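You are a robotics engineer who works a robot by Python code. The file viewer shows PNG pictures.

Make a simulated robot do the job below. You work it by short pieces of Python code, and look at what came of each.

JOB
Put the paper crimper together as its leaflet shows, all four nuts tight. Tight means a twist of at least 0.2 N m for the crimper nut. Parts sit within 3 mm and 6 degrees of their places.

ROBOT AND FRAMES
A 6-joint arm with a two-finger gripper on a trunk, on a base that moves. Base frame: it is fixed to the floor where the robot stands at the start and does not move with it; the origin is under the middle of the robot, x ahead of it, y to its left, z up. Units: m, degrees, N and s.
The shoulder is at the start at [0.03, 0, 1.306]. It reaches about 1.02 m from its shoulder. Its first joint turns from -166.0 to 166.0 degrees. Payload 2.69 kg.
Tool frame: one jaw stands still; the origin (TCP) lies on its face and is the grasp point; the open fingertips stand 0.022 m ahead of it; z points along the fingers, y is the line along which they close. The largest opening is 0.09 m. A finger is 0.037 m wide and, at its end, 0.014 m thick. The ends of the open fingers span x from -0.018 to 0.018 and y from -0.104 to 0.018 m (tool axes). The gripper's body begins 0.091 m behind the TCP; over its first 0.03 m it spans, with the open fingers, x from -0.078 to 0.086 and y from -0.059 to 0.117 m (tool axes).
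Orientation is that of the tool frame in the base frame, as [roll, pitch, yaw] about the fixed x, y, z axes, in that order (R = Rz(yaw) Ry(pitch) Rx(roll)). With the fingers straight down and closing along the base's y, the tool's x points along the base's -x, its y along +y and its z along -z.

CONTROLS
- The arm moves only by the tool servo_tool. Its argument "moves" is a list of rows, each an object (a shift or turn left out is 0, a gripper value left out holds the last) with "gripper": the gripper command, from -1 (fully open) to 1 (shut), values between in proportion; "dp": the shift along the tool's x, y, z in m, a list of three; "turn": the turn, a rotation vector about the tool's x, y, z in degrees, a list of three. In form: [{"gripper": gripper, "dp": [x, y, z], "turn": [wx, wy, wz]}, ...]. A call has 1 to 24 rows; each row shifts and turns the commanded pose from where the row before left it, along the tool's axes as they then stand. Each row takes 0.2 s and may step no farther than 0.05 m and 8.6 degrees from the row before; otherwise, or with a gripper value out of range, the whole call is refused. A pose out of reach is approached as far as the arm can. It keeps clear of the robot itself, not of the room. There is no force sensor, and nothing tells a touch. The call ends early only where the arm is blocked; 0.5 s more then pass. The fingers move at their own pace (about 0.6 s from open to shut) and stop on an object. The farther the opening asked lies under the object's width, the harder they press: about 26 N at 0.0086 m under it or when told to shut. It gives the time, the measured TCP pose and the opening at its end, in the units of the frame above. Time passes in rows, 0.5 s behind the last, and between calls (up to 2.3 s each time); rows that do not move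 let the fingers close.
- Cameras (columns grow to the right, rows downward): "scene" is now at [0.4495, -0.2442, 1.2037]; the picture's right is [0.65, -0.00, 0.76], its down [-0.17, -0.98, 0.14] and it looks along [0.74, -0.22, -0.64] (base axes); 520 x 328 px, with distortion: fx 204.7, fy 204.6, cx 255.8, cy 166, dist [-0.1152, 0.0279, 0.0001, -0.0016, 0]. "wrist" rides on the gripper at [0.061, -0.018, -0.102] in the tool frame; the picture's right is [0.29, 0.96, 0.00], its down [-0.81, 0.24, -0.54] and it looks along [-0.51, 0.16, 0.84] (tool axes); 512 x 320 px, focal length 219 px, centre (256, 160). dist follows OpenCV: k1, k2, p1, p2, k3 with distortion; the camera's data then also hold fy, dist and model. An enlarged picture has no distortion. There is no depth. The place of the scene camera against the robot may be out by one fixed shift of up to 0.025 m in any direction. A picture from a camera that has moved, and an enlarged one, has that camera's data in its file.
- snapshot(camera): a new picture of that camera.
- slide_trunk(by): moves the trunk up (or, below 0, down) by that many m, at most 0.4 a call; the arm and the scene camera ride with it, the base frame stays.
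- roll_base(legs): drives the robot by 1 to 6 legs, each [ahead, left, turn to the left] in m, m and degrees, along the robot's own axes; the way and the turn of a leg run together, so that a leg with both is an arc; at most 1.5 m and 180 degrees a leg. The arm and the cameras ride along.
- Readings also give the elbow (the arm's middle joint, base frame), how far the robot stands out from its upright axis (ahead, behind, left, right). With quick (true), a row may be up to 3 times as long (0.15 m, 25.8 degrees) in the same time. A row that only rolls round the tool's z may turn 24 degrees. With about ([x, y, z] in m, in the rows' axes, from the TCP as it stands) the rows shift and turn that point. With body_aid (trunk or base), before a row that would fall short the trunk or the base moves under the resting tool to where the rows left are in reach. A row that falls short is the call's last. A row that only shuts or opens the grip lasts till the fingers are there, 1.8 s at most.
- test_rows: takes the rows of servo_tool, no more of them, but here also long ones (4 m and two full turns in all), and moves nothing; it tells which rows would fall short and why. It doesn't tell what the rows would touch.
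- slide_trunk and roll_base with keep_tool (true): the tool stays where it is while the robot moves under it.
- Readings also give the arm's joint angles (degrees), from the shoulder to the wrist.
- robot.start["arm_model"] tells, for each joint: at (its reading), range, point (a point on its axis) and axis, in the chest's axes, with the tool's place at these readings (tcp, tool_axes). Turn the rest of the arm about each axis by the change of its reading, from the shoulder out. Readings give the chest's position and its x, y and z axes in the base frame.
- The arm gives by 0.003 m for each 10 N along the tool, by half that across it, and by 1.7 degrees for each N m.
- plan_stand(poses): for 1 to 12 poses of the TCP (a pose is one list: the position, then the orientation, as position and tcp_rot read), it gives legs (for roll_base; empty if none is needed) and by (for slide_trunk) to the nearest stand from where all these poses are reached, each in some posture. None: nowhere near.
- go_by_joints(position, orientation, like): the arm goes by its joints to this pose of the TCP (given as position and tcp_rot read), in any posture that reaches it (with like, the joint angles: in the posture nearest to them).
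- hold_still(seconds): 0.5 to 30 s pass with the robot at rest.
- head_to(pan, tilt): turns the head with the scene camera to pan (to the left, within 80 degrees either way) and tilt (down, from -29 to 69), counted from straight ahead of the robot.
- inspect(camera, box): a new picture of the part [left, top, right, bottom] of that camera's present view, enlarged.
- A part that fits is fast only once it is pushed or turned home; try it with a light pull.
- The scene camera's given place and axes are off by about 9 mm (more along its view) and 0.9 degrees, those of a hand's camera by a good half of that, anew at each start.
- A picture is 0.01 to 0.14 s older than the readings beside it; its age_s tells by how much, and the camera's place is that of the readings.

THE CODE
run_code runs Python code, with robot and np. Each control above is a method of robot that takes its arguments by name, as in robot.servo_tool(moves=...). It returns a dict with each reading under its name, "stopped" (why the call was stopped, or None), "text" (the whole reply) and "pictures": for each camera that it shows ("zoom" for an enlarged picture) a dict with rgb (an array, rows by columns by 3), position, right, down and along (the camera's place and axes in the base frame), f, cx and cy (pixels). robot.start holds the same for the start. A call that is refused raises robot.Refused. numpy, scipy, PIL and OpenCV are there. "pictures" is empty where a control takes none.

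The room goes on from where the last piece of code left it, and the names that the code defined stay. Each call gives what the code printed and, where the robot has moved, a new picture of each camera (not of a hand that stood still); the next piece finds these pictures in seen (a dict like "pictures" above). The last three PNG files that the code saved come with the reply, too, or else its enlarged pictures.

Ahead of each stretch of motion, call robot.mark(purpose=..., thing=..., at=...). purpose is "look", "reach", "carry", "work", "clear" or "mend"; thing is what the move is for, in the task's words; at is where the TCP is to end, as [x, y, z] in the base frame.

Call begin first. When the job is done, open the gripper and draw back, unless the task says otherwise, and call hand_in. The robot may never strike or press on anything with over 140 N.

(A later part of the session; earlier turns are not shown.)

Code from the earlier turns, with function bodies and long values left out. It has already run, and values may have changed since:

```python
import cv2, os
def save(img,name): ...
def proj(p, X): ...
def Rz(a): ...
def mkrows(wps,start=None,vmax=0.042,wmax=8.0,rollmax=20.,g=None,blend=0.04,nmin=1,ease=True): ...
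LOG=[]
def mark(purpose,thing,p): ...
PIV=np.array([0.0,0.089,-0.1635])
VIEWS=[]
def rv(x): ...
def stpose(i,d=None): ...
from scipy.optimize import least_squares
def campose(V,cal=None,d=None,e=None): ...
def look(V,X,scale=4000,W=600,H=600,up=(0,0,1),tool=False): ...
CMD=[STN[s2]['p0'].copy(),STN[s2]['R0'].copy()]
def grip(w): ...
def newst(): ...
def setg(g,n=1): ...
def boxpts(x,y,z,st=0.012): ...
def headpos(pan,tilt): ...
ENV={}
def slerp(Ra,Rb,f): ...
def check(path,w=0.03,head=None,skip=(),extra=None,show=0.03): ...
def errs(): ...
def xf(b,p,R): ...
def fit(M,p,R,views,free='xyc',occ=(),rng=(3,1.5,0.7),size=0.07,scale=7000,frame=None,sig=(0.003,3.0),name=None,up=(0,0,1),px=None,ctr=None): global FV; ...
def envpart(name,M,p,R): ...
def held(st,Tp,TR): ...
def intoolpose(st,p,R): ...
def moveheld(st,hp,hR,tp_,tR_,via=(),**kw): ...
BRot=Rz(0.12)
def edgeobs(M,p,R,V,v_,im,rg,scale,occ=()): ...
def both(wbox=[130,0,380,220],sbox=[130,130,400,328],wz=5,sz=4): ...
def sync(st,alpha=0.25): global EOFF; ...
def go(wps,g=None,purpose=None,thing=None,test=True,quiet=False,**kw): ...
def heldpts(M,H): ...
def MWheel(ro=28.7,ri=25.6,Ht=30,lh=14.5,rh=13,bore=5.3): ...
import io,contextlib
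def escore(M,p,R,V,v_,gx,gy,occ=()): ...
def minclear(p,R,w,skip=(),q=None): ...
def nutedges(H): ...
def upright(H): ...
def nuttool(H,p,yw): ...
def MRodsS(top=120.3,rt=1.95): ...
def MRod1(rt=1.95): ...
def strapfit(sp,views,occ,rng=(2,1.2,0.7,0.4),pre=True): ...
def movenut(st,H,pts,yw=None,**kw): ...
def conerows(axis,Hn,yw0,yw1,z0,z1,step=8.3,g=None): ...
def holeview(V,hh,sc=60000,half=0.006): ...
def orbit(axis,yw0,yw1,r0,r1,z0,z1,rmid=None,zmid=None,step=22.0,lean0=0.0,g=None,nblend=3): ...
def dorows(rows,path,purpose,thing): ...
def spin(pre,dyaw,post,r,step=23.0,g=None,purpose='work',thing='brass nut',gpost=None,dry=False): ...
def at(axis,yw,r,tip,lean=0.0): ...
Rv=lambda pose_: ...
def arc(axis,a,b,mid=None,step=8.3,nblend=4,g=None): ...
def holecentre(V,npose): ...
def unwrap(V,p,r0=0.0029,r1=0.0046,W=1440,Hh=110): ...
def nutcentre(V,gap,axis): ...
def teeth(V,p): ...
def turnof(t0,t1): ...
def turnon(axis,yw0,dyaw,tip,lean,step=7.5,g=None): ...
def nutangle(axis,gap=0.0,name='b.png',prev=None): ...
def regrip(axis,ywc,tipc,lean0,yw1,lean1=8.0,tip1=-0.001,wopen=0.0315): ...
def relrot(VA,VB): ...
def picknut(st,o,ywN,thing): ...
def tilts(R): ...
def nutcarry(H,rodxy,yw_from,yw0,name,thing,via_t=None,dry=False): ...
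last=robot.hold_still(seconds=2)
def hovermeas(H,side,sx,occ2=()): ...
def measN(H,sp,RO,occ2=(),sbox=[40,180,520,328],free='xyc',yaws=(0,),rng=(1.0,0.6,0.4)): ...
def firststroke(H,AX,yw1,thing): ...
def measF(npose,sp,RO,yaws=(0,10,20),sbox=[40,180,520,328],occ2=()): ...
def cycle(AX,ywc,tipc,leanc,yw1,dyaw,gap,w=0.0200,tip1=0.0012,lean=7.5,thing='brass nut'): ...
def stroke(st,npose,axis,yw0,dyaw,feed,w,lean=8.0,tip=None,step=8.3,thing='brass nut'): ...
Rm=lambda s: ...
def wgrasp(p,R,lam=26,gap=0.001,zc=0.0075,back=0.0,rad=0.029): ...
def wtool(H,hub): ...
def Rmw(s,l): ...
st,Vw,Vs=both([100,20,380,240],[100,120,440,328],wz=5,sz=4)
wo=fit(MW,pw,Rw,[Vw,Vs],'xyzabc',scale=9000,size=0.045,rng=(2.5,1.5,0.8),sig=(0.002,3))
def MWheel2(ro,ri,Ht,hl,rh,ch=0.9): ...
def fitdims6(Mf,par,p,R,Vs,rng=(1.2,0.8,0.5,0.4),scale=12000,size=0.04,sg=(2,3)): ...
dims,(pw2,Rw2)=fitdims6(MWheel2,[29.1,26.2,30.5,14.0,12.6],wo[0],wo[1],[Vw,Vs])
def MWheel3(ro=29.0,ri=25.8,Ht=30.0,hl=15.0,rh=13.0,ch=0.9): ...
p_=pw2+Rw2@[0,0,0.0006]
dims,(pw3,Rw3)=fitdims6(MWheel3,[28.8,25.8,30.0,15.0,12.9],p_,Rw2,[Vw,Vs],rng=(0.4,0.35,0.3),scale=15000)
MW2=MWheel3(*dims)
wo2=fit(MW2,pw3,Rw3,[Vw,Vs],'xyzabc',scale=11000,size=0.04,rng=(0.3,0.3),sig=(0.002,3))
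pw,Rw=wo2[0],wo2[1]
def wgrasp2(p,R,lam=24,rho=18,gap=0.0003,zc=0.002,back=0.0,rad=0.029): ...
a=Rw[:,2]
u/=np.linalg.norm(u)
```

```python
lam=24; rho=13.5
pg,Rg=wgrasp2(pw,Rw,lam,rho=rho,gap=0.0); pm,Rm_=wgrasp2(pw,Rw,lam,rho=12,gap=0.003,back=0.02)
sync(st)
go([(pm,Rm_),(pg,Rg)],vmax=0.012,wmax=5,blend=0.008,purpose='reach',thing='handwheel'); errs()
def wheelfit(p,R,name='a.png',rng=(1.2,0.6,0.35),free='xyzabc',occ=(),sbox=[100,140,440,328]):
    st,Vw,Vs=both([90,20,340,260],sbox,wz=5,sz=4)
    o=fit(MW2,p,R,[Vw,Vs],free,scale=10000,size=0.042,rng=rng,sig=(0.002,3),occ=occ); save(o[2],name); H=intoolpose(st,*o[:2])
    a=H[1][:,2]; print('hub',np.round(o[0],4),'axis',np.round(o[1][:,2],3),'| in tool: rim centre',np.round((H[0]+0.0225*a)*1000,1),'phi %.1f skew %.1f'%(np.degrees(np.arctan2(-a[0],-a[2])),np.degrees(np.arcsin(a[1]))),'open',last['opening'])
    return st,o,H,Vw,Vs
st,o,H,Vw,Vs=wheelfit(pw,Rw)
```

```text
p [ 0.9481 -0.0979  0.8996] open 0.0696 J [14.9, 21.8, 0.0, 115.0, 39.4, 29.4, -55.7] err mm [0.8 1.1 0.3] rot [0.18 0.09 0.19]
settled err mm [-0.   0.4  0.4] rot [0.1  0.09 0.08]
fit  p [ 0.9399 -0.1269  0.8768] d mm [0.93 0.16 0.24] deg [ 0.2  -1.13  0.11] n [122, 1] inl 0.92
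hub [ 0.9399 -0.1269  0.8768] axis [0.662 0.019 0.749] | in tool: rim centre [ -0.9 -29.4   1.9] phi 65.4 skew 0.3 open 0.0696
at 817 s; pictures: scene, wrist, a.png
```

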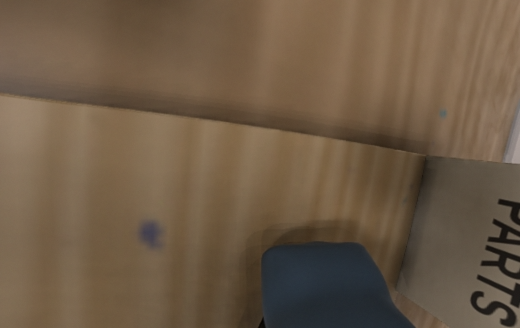

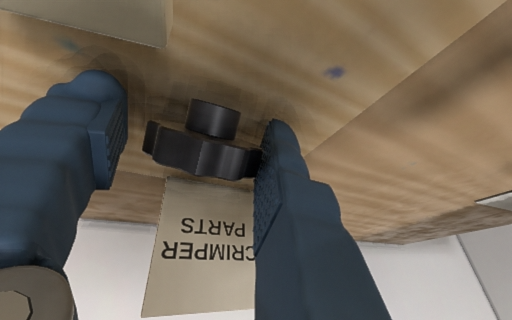

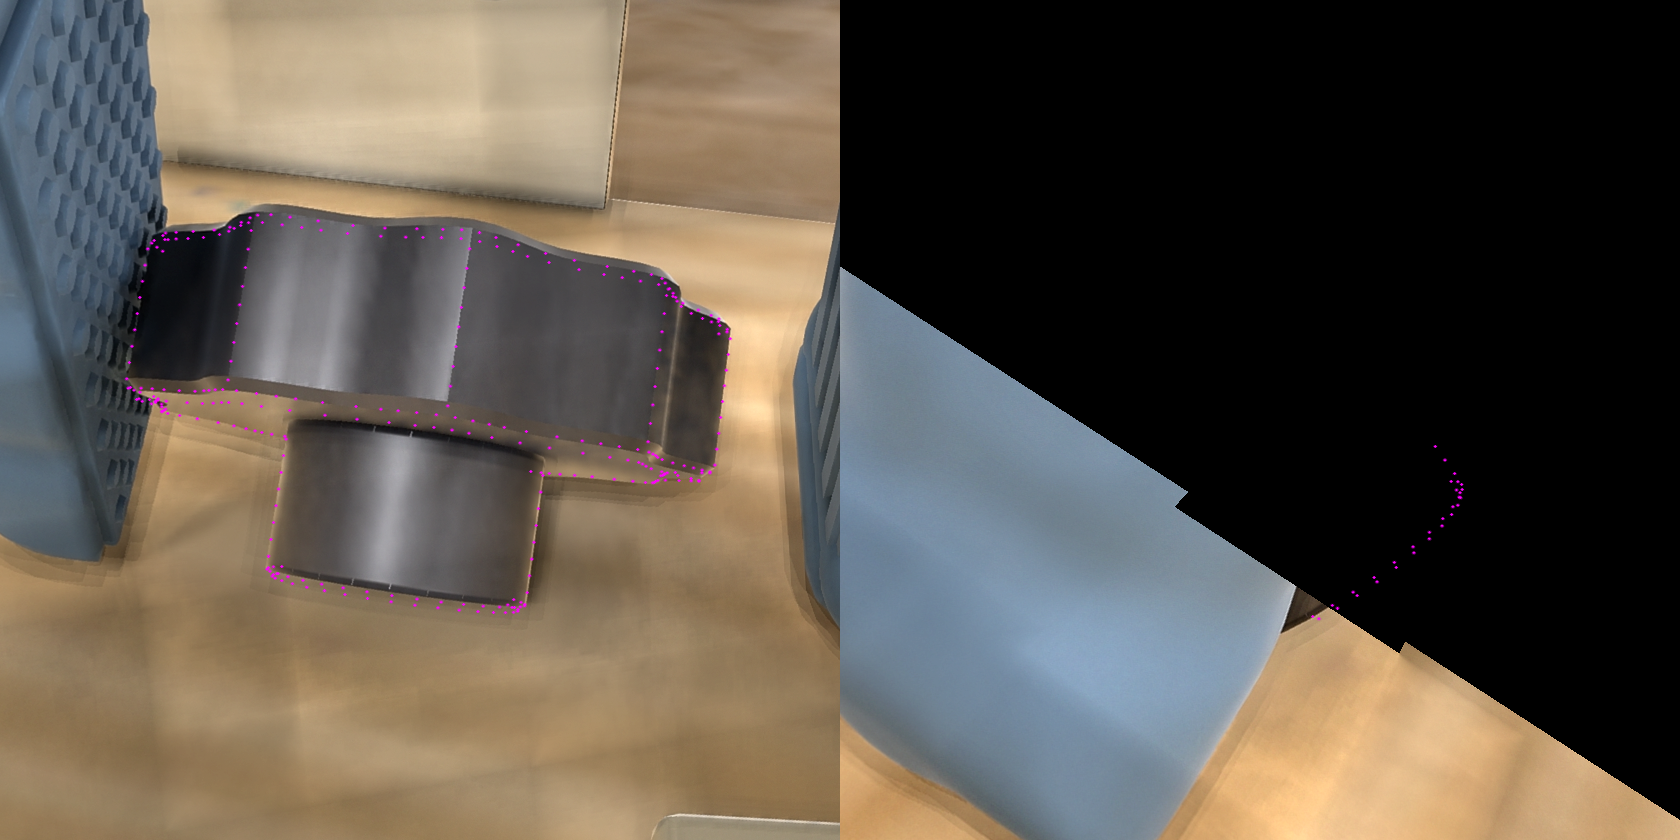

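```python
mark('reach','handwheel',CMD[0]); setg(grip(0.044)); errs()
def wheelfit(p,R,name='a.png',rng=(0.6,0.4,0.3),free='xyzabc',occ=(),sbox=[100,140,440,328],tilts=(0,),shifts=(-1.6,-0.8,0,0.8,1.6),views=None,st=None):
    if views is None: st,Vw,Vs=both([90,20,340,260],sbox,wz=5,sz=4)
    else: Vw,Vs=views
    scale=10000; N=840; G=[]
    for V in (Vw,):
        v_=look(V,p+R@MW2['ctr'],scale,N,N); im=cv2.GaussianBlur(np.log(v_['rgb'].astype(np.float32)+12),(0,0),1.5); G.append((V,v_,cv2.Sobel(im,-1,1,0)/4,cv2.Sobel(im,-1,0,1)/4))
    best=[]; yt=stpose(st)[1][:,1]
    for tl in tilts:
      for s in shifts:
        R_=rv(yt*np.radians(tl))@R; p_=p+R@[0,0,0.0225]-R_@[0,0,0.0225-s/1000]
        with contextlib.redirect_stdout(io.StringIO()):
            o=fit(MW2,p_,R_,[Vw,Vs],free,scale=scale,size=0.042,rng=rng,sig=(0.002,3),occ=occ)
        best.append((escore(MW2,o[0],o[1],*G[0],occ=occ),o))
    s,o=max(best,key=lambda b:b[0]); print('scores',[round(b[0],2) for b in best])
    save(o[2],name); H=intoolpose(st,*o[:2])
    a=H[1][:,2]; print('hub',np.round(o[0],4),'axis',np.round(o[1][:,2],3),'| in tool: rim centre',np.round((H[0]+0.0225*a)*1000,1),'phi %.1f skew %.1f'%(np.degrees(np.arctan2(-a[0],-a[2])),np.degrees(np.arcsin(a[1]))),'open',last['opening'])
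    return st,o,H,Vw,Vs
st,o,H,Vw,Vs=wheelfit(pw+Rg[:,1]*0.001,Rw,rng=(1.2,0.6,0.4,0.3))
```

```text
p [ 0.9475 -0.0987  0.8983] open 0.0564 J [14.9, 21.9, 0.0, 115.0, 39.2, 29.4, -55.5] err mm [ 0.2  0.4 -1. ] rot [0.16 0.19 0.09]
settled err mm [ 0.1 -0.  -0.5] rot [0.09 0.07 0.16]
scores [0.42, 0.56, 0.76, 0.77, 0.44]
hub [ 0.9393 -0.1264  0.8764] axis [0.683 0.021 0.73 ] | in tool: rim centre [ -0.8 -28.4   2. ] phi 67.0 skew -0.1 open 0.0564
at 818 s; pictures: scene, wrist, a.png
```

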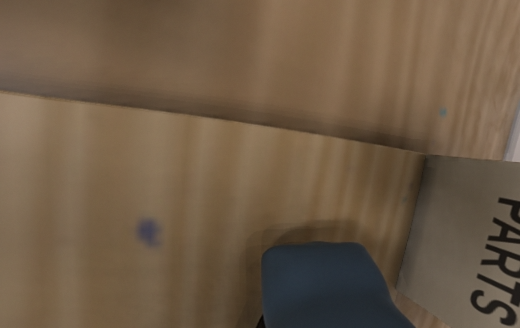

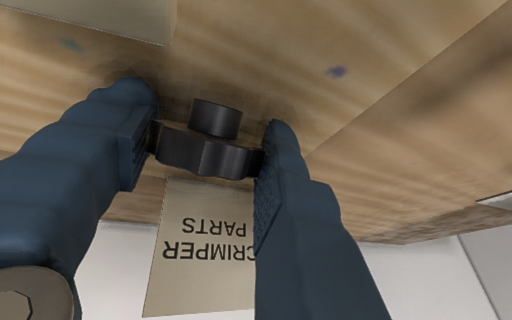

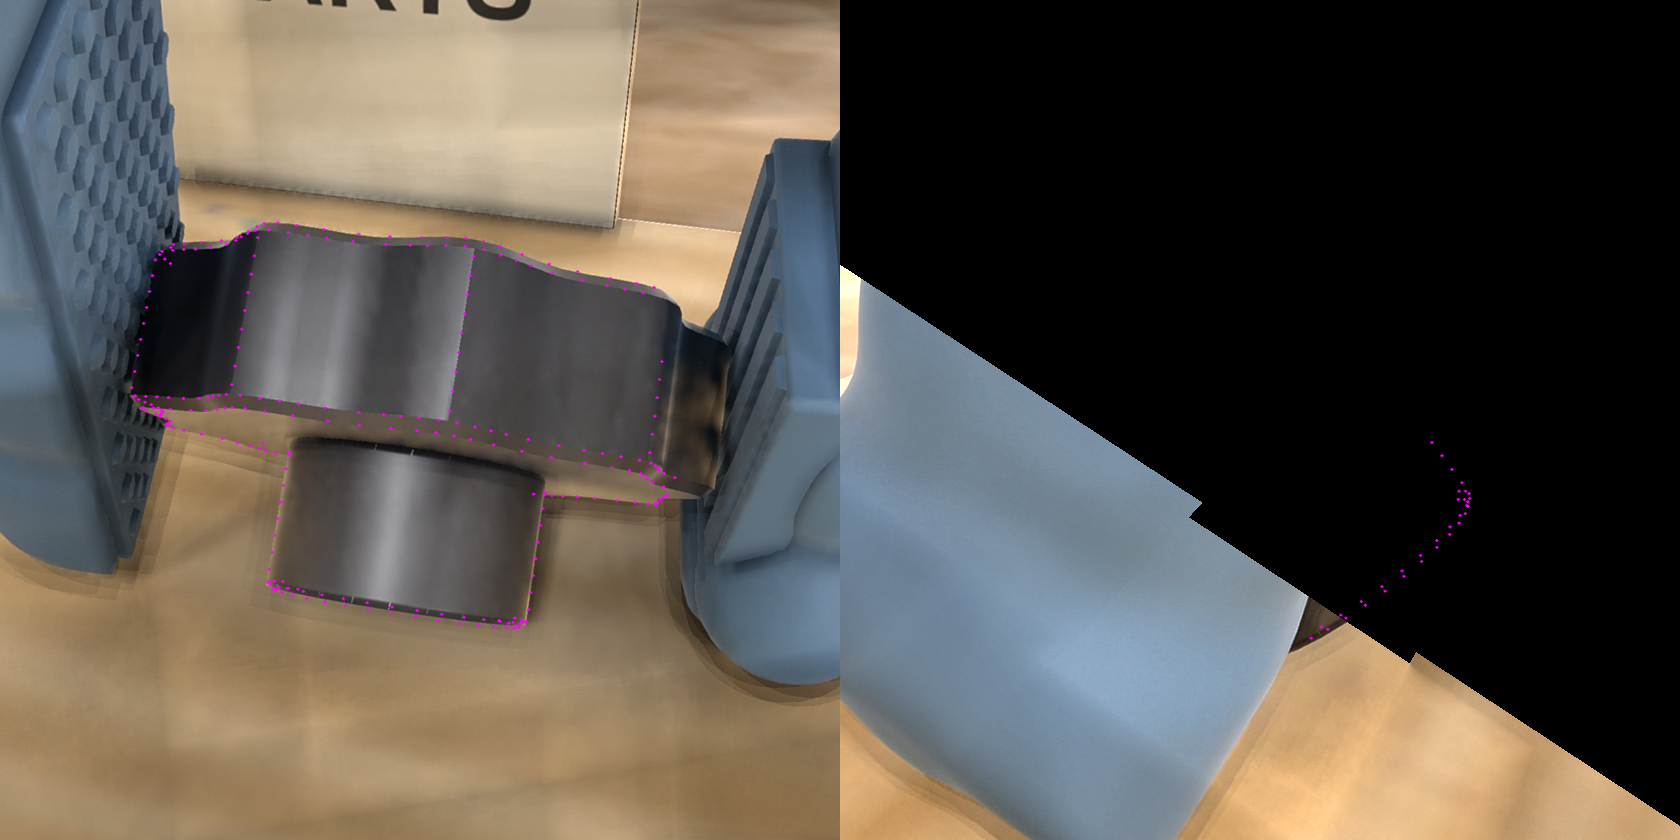

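```python
print(PIV)
print(sorted(set((tuple(np.round(l['head pan, tilt']).tolist())) for l in LOG if 'head pan, tilt' in l)))
hubt=H[0]; at_=H[1][:,2]
def scenepix(P,pan,tilt):
    hp,Rh=headpos(pan,tilt); return hp,Rh
for pt_ in [(0,20),(0,30),(20,20),(-20,20),(30,25),(-30,25)]:
    hp,Rh=headpos(*pt_); out=[]
    for P in (hubt,hubt-0.02*at_,hubt+0.012*at_):
        e=(P-hp)@Rh; out.append(np.round([255.8+204.7*e[0]/e[2]*(1-0.1152*(e[0]**2+e[1]**2)/e[2]**2+0.0279*((e[0]**2+e[1]**2)/e[2]**2)**2),166+204.6*e[1]/e[2]*(1-0.1152*(e[0]**2+e[1]**2)/e[2]**2+0.0279*((e[0]**2+e[1]**2)/e[2]**2)**2)]))
    print(pt_,np.round(hp*1000,1),out)
```

```text
[ 0.      0.089  -0.1635]
[(-32.0, 0.0), (-8.0, 15.0), (0.0, 5.0), (0.0, 8.0), (-0.0, 12.0), (0.0, 20.0), (4.0, 8.0), (22.0, 56.0), (55.0, 8.0), (60.0, 25.0), (80.0, 45.0)]
(0, 20) [  0.   68.8 -34.9] [array([207., 351.]), array([170., 330.]), array([233., 365.])]
(0, 30) [  0.   46.8 -40.3] [array([207., 262.]), array([170., 245.]), array([233., 273.])]
(20, 20) [ 44.   68.8 -42.6] [array([359., 359.]), array([314., 326.]), array([394., 387.])]
(-20, 20) [-44.   68.8 -42.6] [array([  2., 430.]), array([-87., 449.]), array([ 46., 425.])]
(30, 25) [ 63.2  57.6 -54. ] [array([442., 335.]), array([388., 295.]), array([499., 378.])]
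(-30, 25) [-63.2  57.6 -54. ] [array([-366.,  594.]), array([-998.,  900.]), array([-179.,  500.])]
at 818 s; pictures: none, as the robot has not moved
```

```python
print(last['head pan, tilt'])
for V in [v for v in VIEWS if v.get('cam',v.get('camera'))=='scene'][-12:]:
    c,R=campose(V); pt,Rt=stpose(V['st']); print(V['st'],np.round(Rt.T@(c-pt)*1000,1),np.round(Rt.T@R[:,2],3),np.round(Rt.T@R[:,0],3))
print([l['head pan, tilt'] for l in LOG[-12:]])
```

```text
[0.0, 20.1]
199 [ -9.5  68.4 -25.1] [ 0.011 -0.344  0.939] [-1.    -0.018  0.006]
200 [ -9.5  68.2 -25.1] [ 0.011 -0.345  0.939] [-1.    -0.017  0.006]
201 [ -9.5  68.1 -25. ] [ 0.011 -0.345  0.939] [-1.    -0.018  0.006]
202 [ -9.5  68.3 -24.9] [ 0.011 -0.343  0.939] [-1.    -0.016  0.006]
203 [-10.4  60.2 -25.8] [ 0.012 -0.345  0.939] [-1.    -0.017  0.006]
205 [-10.7  61.1 -25.8] [ 0.011 -0.344  0.939] [-1.    -0.018  0.005]
207 [-10.7  61.4 -25.8] [ 0.01  -0.343  0.939] [-1.    -0.016  0.005]
209 [-10.7  61.1 -25.8] [ 0.011 -0.344  0.939] [-1.    -0.017  0.005]
213 [-10.7  61.  -25.8] [ 0.011 -0.345  0.938] [-1.    -0.018  0.005]
215 [ 17.9  58.1 -32. ] [ 0.011 -0.344  0.939] [-1.    -0.017  0.005]
216 [ 18.3  60.1 -32.4] [ 0.01  -0.344  0.939] [-1.    -0.016  0.005]
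217 [ 18.6  60.1 -32.4] [ 0.012 -0.344  0.939] [-1.    -0.018  0.007]
[[0.0, 20.1], [0.0, 20.1], [0.0, 20.1], [0.0, 20.1], [0.0, 20.1], [0.0, 20.1], [0.0, 20.1], [0.0, 20.1], [0.0, 20.1], [0.0, 20.1], [0.0, 20.1], [0.0, 20.1]]
at 818 s; pictures: none, as the robot has not moved
```

```python
c_,R_=campose(Vs); pt,Rt=stpose(Vs['st']); hp,Rh=headpos(0,20.1); SH=c_-(pt+Rt@hp); print('shift',SH*1000)
SHAFT=np.array([0.7387,-0.034,0.9103])
pf,Rf=wtool(H,SHAFT+[0,-0.008,0])
def pix(P,pt,Rt,pan,tilt):
    hp,Rh=headpos(pan,tilt); e=(P-(pt+Rt@hp+SH))@(Rt@Rh); r2=(e[0]**2+e[1]**2)/e[2]**2; k=1-0.1152*r2+0.0279*r2*r2
    return np.round([255.8+204.7*e[0]/e[2]*k,166+204.6*e[1]/e[2]*k])
for pt_ in [(0,20),(0,24),(0,28),(10,20),(10,24)]:
    print(pt_,np.round(Rf.T@(pf+Rf@headpos(*pt_)[0]+SH-pf)*1000),[pix(P,pf,Rf,*pt_) for P in (SHAFT+[0,-0.008,0],SHAFT,SHAFT+[0,0.02,0],pf+Rf@[0.018,0.013,0.015],pf+Rf@[0.018,0.0,0.015])])
# head against own finger
for tl in (20,24,28,32,36,40):
    hp,Rh=headpos(0,tl); P=PIV+boxpts((-.046,.046),(-.058,.025),(-0.02,.08),.005)@Rh.T
    m=(np.abs(P[:,0])<0.02)&(P[:,2]>-0.091); print(tl, P[m,1].min() if m.any() else None)
c=CMD[0].copy(); Rc=CMD[1].copy()
def wcarry(H,c,Rc,tgt):
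    pf,Rf=wtool(H,tgt); S=lambda s: slerp(Rc,Rf,s)
    return [(c+[0,0,0.05],S(0.08)),(np.array([0.87,-0.075,0.975]),S(0.45)),(np.r_[pf[:2]+[0.03,-0.018],0.965],S(0.85)),(pf+[0,-0.01,0.008],Rf),(pf,Rf)]
wps=wcarry(H,c+[0,0,0.012],Rc,SHAFT+[0,-0.008,0])
rows,path=mkrows(wps,start=(c+[0,0,0.012],Rc),vmax=0.025,wmax=6,blend=0.025); print(len(rows))
check(path,0.056,extra=heldpts(MW2,H),show=0.022,skip=tuple(k for k in ENV if k.startswith('wheel')))
```

```text
shift [-14.0972  -9.9059 -11.2861]
(0, 20) [-13.  55. -28.] [array([161., 349.]), array([145., 338.]), array([111., 314.]), array([145., 252.]), array([154., 284.])]
(0, 24) [-13.  46. -30.] [array([162., 309.]), array([146., 300.]), array([112., 279.]), array([142., 208.]), array([153., 243.])]
(0, 28) [-13.  37. -32.] [array([162., 271.]), array([146., 263.]), array([112., 244.]), array([139., 162.]), array([151., 201.])]
(10, 20) [  9.  55. -30.] [array([245., 342.]), array([228., 329.]), array([192., 302.]), array([252., 247.]), array([252., 279.])]
(10, 24) [  9.  46. -32.] [array([245., 303.]), array([228., 292.]), array([192., 267.]), array([252., 203.]), array([252., 238.])]
20 0.056497717137882424
24 0.05592368887296974
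28 0.055233755817052366
32 0.054388547273131985
36 0.053351006972814655
40 0.052086774206506904
20
J range [ 13.   9. 110.  20.  32. -48.] [ 20.  20. 128.  34.  56.  52.]
[(('held', 'RA:x'), 8, 19), (('mov', 'table:0'), 9, 5), (('held', 'board'), 14, 19), (('fix', 'board'), 17, 19), (('mov', 'board'), 19, 0)]
at 818 s; pictures: none, as the robot has not moved
```

```python
check([wtool(H,SHAFT+[0,t_,0]) for t_ in (-0.02,0,0.015)],0.056,head=(20,26),show=0.02,skip=tuple(k for k in ENV if k.startswith('wheel')))
go([(CMD[0]+[0,0,0.015],CMD[1])],vmax=0.008,purpose='carry',thing='handwheel'); envpart('wheel',None,0,0)
mark('look','handwheel',CMD[0]); last=robot.head_to(pan=20,tilt=26); print(last['stopped'],last['head pan, tilt'])
s0=newst(); p_,R_=held(s0,*H)
st,o,H,Vw,Vs=wheelfit(p_,R_,rng=(1.2,0.6,0.4,0.3),sbox=[200,140,520,328],shifts=(-0.8,0,0.8))
```

```text
J range [ 16.  10. 128.  28.  50.  51.] [ 21.  12. 129.  30.  52.  55.]
[(('fix', 'fR:1'), 8, 2), (('fix', 'fR:2'), 9, 2), (('mov', 'fR:3'), 10, 2), (('mov', 'fR:4'), 11, 2), (('fix', 'bR:0'), 13, 2), (('fix', 'rod1'), 13, 2), (('fix', 'bR:1'), 14, 2), (('fix', 'wR:0'), 15, 2), (('fix', 'wR:1'), 15, 2), (('mov', 'rod0'), 15, 2), (('mov', 'bR:0'), 16, 2), (('mov', 'bR:1'), 17, 2), (('mov', 'wR:0'), 17, 2), (('fix', 'board'), 17, 0), (('mov', 'wR:1'), 18, 2), (('fix', 'bR:4'), 18, 2), (('fix', 'bR:5'), 19, 2), (('mov', 'plate'), 19, 2), (('mov', 'board'), 20, 0), (('fix', 'wR:4'), 20, 2), (('fix', 'fR:0'), 20, 2)]
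p [ 0.9469 -0.0979  0.9154] open 0.0564 J [14.8, 20.4, 0.0, 114.4, 37.1, 31.1, -53.0] err mm [-0.4  1.1  1.1] rot [0.27 0.1  0.23]
None [20.0, 25.9]
scores [0.81, 0.81, 0.81]
hub [ 0.9387 -0.1256  0.8916] axis [0.684 0.023 0.729] | in tool: rim centre [ -1.  -28.2   2.4] phi 67.1 skew -0.0 open 0.0564
at 820 s; pictures: scene, wrist, a.png
```

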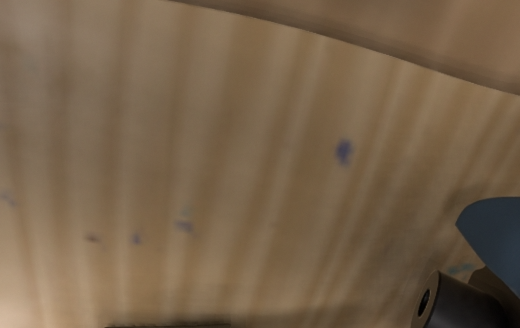

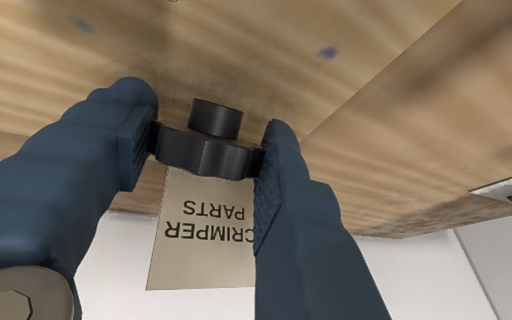

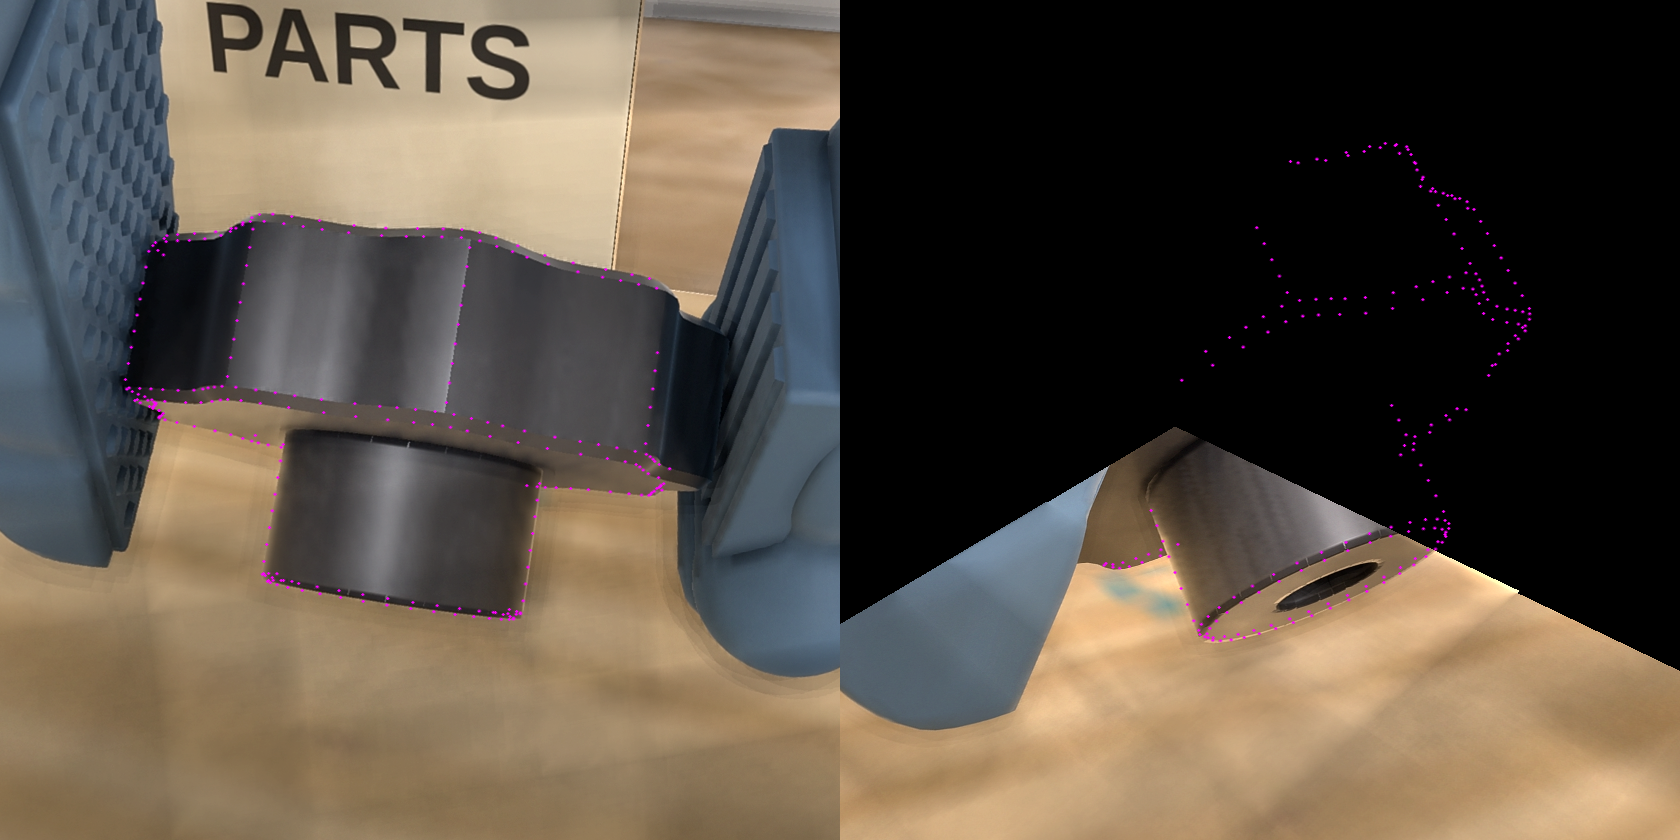

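```python
sync(st); c=CMD[0].copy(); Rc=CMD[1].copy()
pf,Rf=wtool(H,SHAFT+[0,-0.008,0]); S=lambda s: slerp(Rc,Rf,s)
wps=[(c+[0,0.003,0.045],S(0.08)),(np.array([0.87,-0.072,0.985]),S(0.45)),(np.r_[pf[:2]+[0.03,-0.016],0.968],S(0.85)),(pf+[0,-0.01,0.008],Rf),(pf,Rf)]
rows,path=mkrows(wps,start=CMD,vmax=0.025,wmax=6.5,blend=0.025); print(len(rows))
check(path,0.056,extra=heldpts(MW2,H),show=0.02)
go(wps,vmax=0.025,wmax=6.5,blend=0.025,purpose='carry',thing='handwheel'); errs()
s0=newst(); p_,R_=held(s0,*H)
st,o,H,Vw,Vs=wheelfit(p_,R_,rng=(1.2,0.6,0.4,0.3),sbox=[150,140,480,328],shifts=(-0.8,0,0.8))
```

```text
19
J range [ 13.   8. 111.  19.  33. -47.] [ 20.  20. 128.  34.  56.  53.]
[(('held', 'RA:x'), 8, 18), (('mov', 'table:0'), 13, 4), (('held', 'board'), 14, 18), (('fix', 'board'), 18, 18)]
p [ 0.7672 -0.0648  0.9134] open 0.0564 J [18.3, 10.4, 0.0, 128.5, 27.9, 51.4, 53.3] err mm [ 0.3 -0.3  0.5] rot [-0.42 -0.    0.26]
settled err mm [ 0.4 -1.4  0.3] rot [-0.44  0.15  0.33]
scores [0.52, 0.81, 0.49]
hub [ 0.7388 -0.0438  0.9103] axis [ 0.01  -1.     0.013] | in tool: rim centre [ -1.2 -28.2   2.5] phi 66.8 skew 0.1 open 0.0564
at 824 s; pictures: scene, wrist, a.png
```

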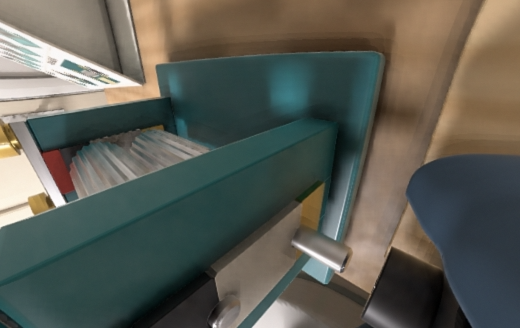

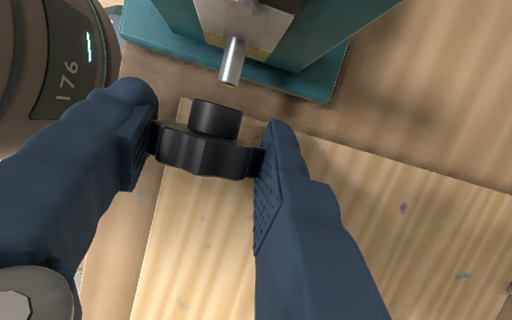

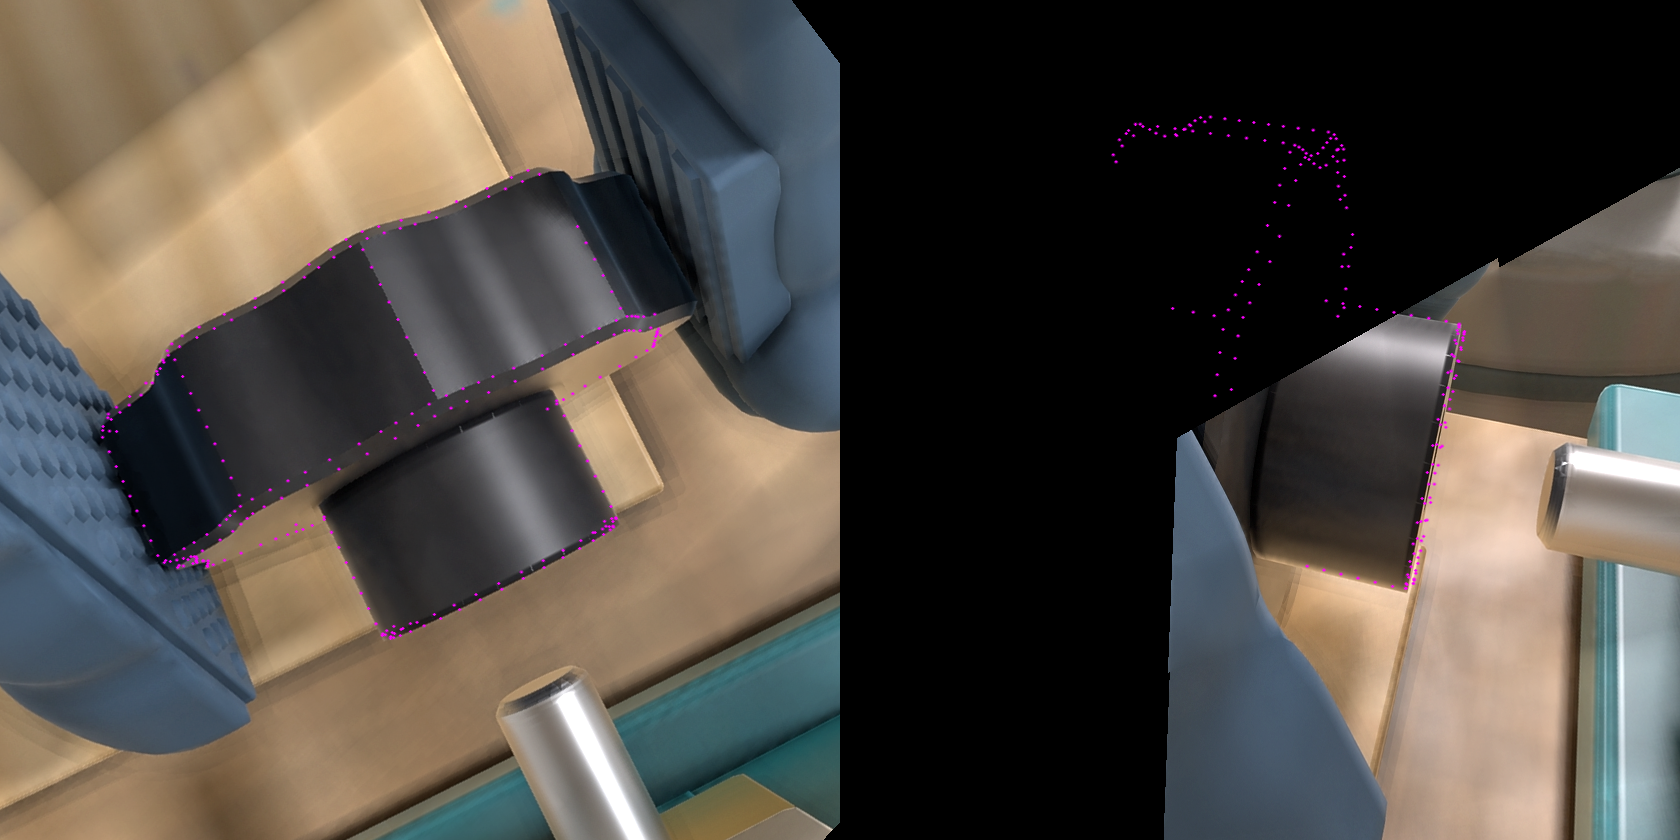

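```python
b_=np.radians(np.arange(25)*15.0)
def ring(r,z): P=np.c_[r*np.cos(b_),r*np.sin(b_),np.full(25,z)]; return list(zip(P[:-1],P[1:]))
def MShaft(L=0.02,end=True):
    return dict(edges=(ring(0.0041,0)+ring(0.005,0.001)) if end else [],boxes=[(np.array([0,0,0.0125]),np.array([0.0046,0.0012,0.0114]),Rz(30*k)) for k in range(6)],ctr=[0,0,0.005],cyl=[(np.array([0,0,0.0012]),np.array([0,0,L]),0.005)])
MSH=MShaft()
RSH=np.column_stack([BRot[:,0],-BRot[:,2],BRot[:,1]])
def shaftfit(p,o,Vw,Vs,name='b.png',free='xyz',rng=(1.5,0.8,0.4),R=RSH):
    occ=[xf(b,*o[:2]) for b in MW2['boxes']]
    s=fit(MSH,p,R,[Vw,Vs],free,scale=14000,size=0.028,rng=rng,sig=(0.003,2),occ=occ); save(s[2],name)
    print('shaft end',np.round(s[0],4),'axis',np.round(s[1][:,2],3),'| hub-shaft mm',np.round((o[0]-s[0])*1000,2),'wheel axis',np.round(-o[1][:,2],3)); return s
st,Vw,Vs=both([130,0,330,220],[240,180,480,328],wz=6,sz=5)
st,o,H,_,_=wheelfit(o[0],o[1],views=(Vw,Vs),st=st,shifts=(0,),rng=(0.5,0.3))
sh=shaftfit(SHAFT,o,Vw,Vs)
sh2=shaftfit(sh[0],o,Vw,Vs,free='xyzac',rng=(0.5,0.3),name='c.png')
```

```text
scores [0.82]
hub [ 0.7388 -0.0438  0.9102] axis [ 0.011 -1.     0.011] | in tool: rim centre [ -1.2 -28.2   2.5] phi 66.9 skew 0.2 open 0.0564
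fit  p [ 0.7401 -0.0336  0.9097] d mm [ 1.39  0.39 -0.61] deg [0. 0. 0.] n [42, 50] inl 0.88
shaft end [ 0.7401 -0.0336  0.9097] axis [-0.002  1.     0.   ] | hub-shaft mm [ -1.24 -10.14   0.55] wheel axis [-0.011  1.    -0.011]
fit  p [ 0.7402 -0.0336  0.9096] d mm [ 0.06 -0.02 -0.05] deg [0.28 0.   0.33] n [34, 50] inl 0.94
shaft end [ 0.7402 -0.0336  0.9096] axis [-0.008  1.     0.005] | hub-shaft mm [ -1.31 -10.11   0.59] wheel axis [-0.011  1.    -0.011]
at 824 s; pictures: a.png, b.png, c.png
```

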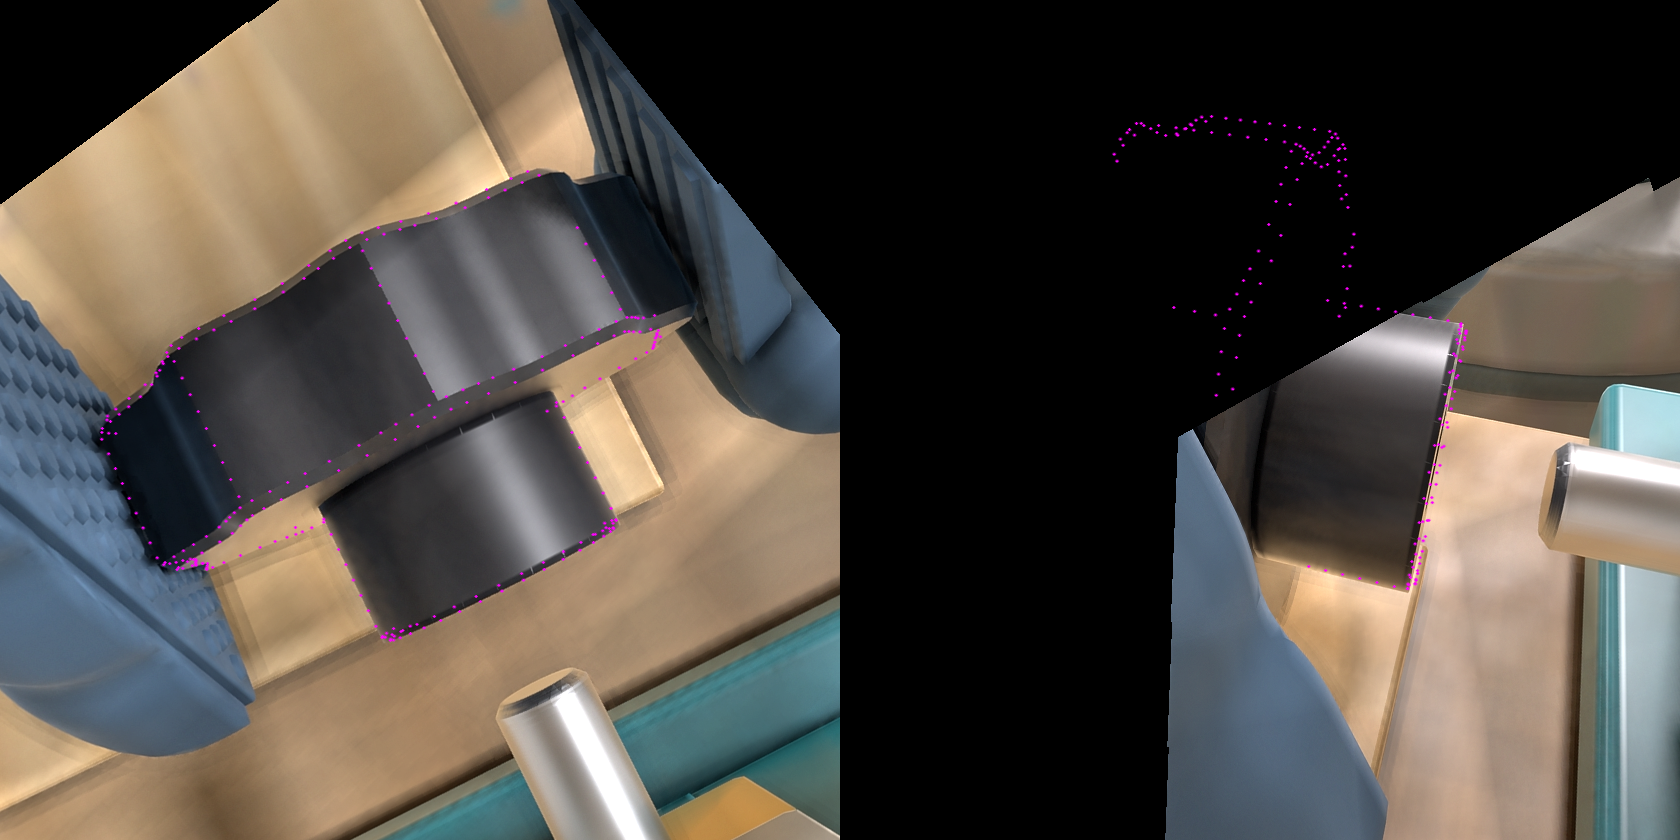

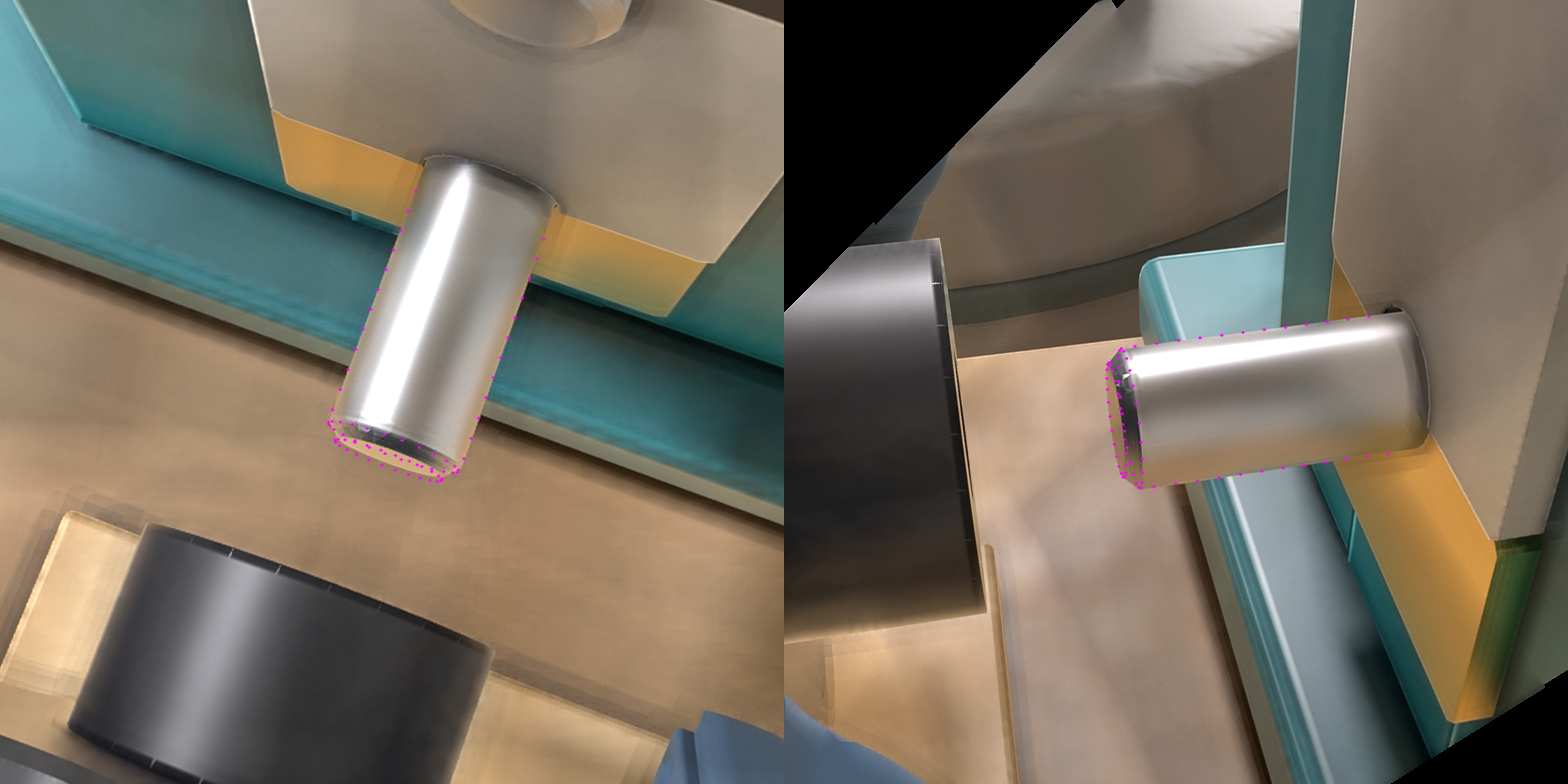

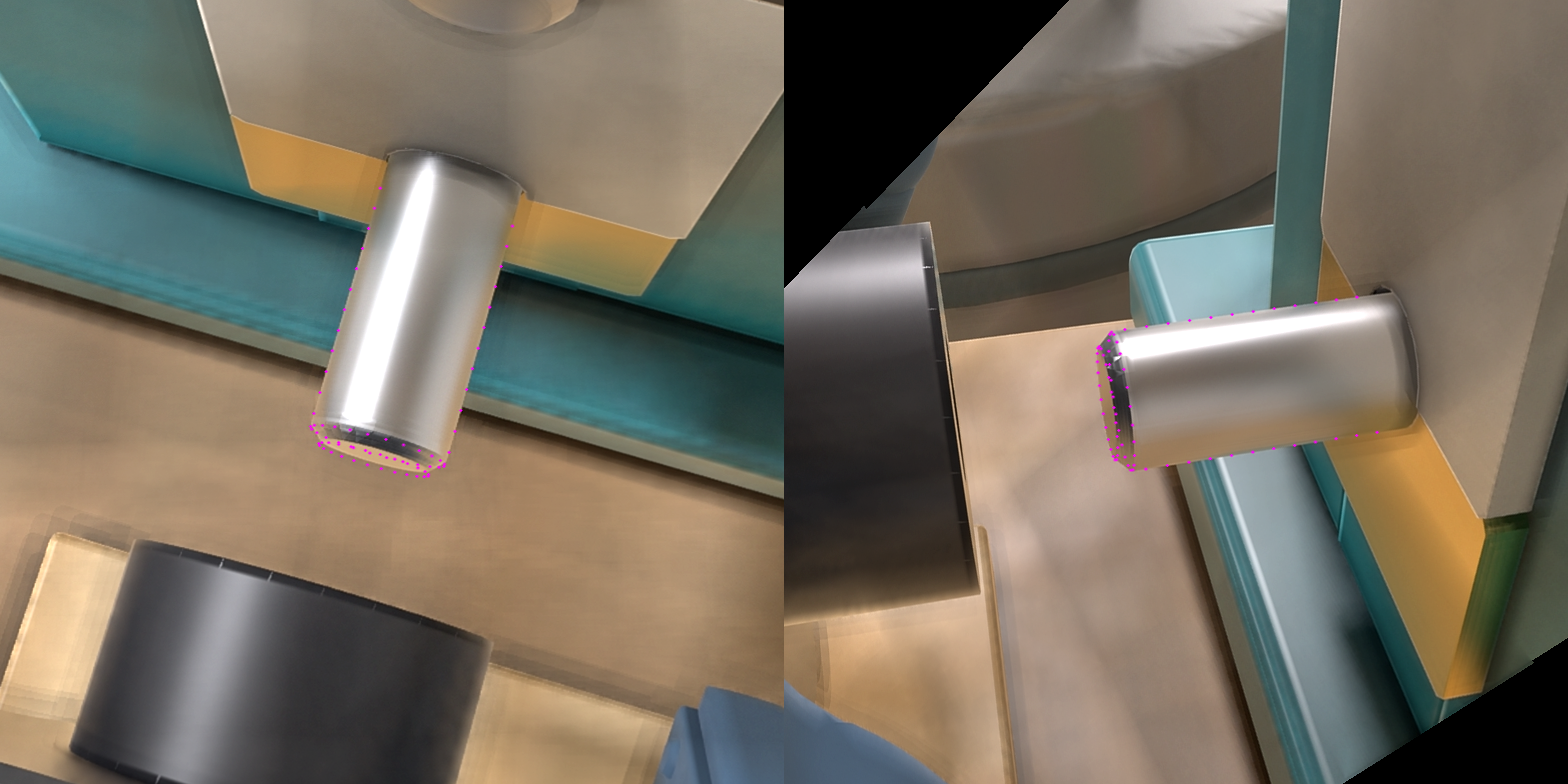

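```python
SE=sh2[0].copy(); AXW=np.array([-0.005,1,0.0]); AXW/=np.linalg.norm(AXW)
def alignR(R,ax):
    a=-R[:,2]; v=np.cross(a,ax); return rv(v/max(np.linalg.norm(v),1e-9)*np.arcsin(np.linalg.norm(v)))@R
moveheld(st,o[0],o[1],SE-0.0015*AXW,alignR(o[1],AXW),via=[(SE-0.006*AXW,alignR(o[1],AXW))],vmax=0.005,blend=0.002,purpose='carry',thing='handwheel'); errs()
def wmeas(H,SE,L=None):
    st,Vw,Vs=both([130,0,330,220],[240,180,480,328],wz=6,sz=5); p_,R_=held(st,*H)
    st,o,H,_,_=wheelfit(p_,R_,views=(Vw,Vs),st=st,shifts=(-0.8,0,0.8),rng=(0.7,0.4,0.3))
    s=shaftfit(SE,o,Vw,Vs,rng=(1.0,0.5,0.3)); return st,o,H,s,Vw,Vs
st,o,H,sh,Vw,Vs=wmeas(H,SE)
```

```text
p [ 0.7687 -0.055   0.9125] open 0.0564 J [17.4, 10.5, 0.0, 128.9, 29.2, 51.1, 53.5] err mm [0.3 2.5 0.1] rot [ 0.27 -0.06 -0.18]
settled err mm [-0.2  1.3 -0.6] rot [ 0.16  0.02 -0.13]
scores [0.58, 0.83, 0.49]
hub [ 0.7401 -0.0337  0.9092] axis [ 0.002 -1.    -0.005] | in tool: rim centre [ -1.2 -28.1   2.5] phi 67.0 skew 0.1 open 0.0564
fit  p [ 0.7398 -0.0341  0.9096] d mm [-0.37 -0.43 -0.04] deg [0. 0. 0.] n [36, 33] inl 0.94
shaft end [ 0.7398 -0.0341  0.9096] axis [-0.002  1.     0.   ] | hub-shaft mm [ 0.29  0.34 -0.4 ] wheel axis [-0.002  1.     0.005]
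at 825 s; pictures: scene, wrist, a.png, b.png
```

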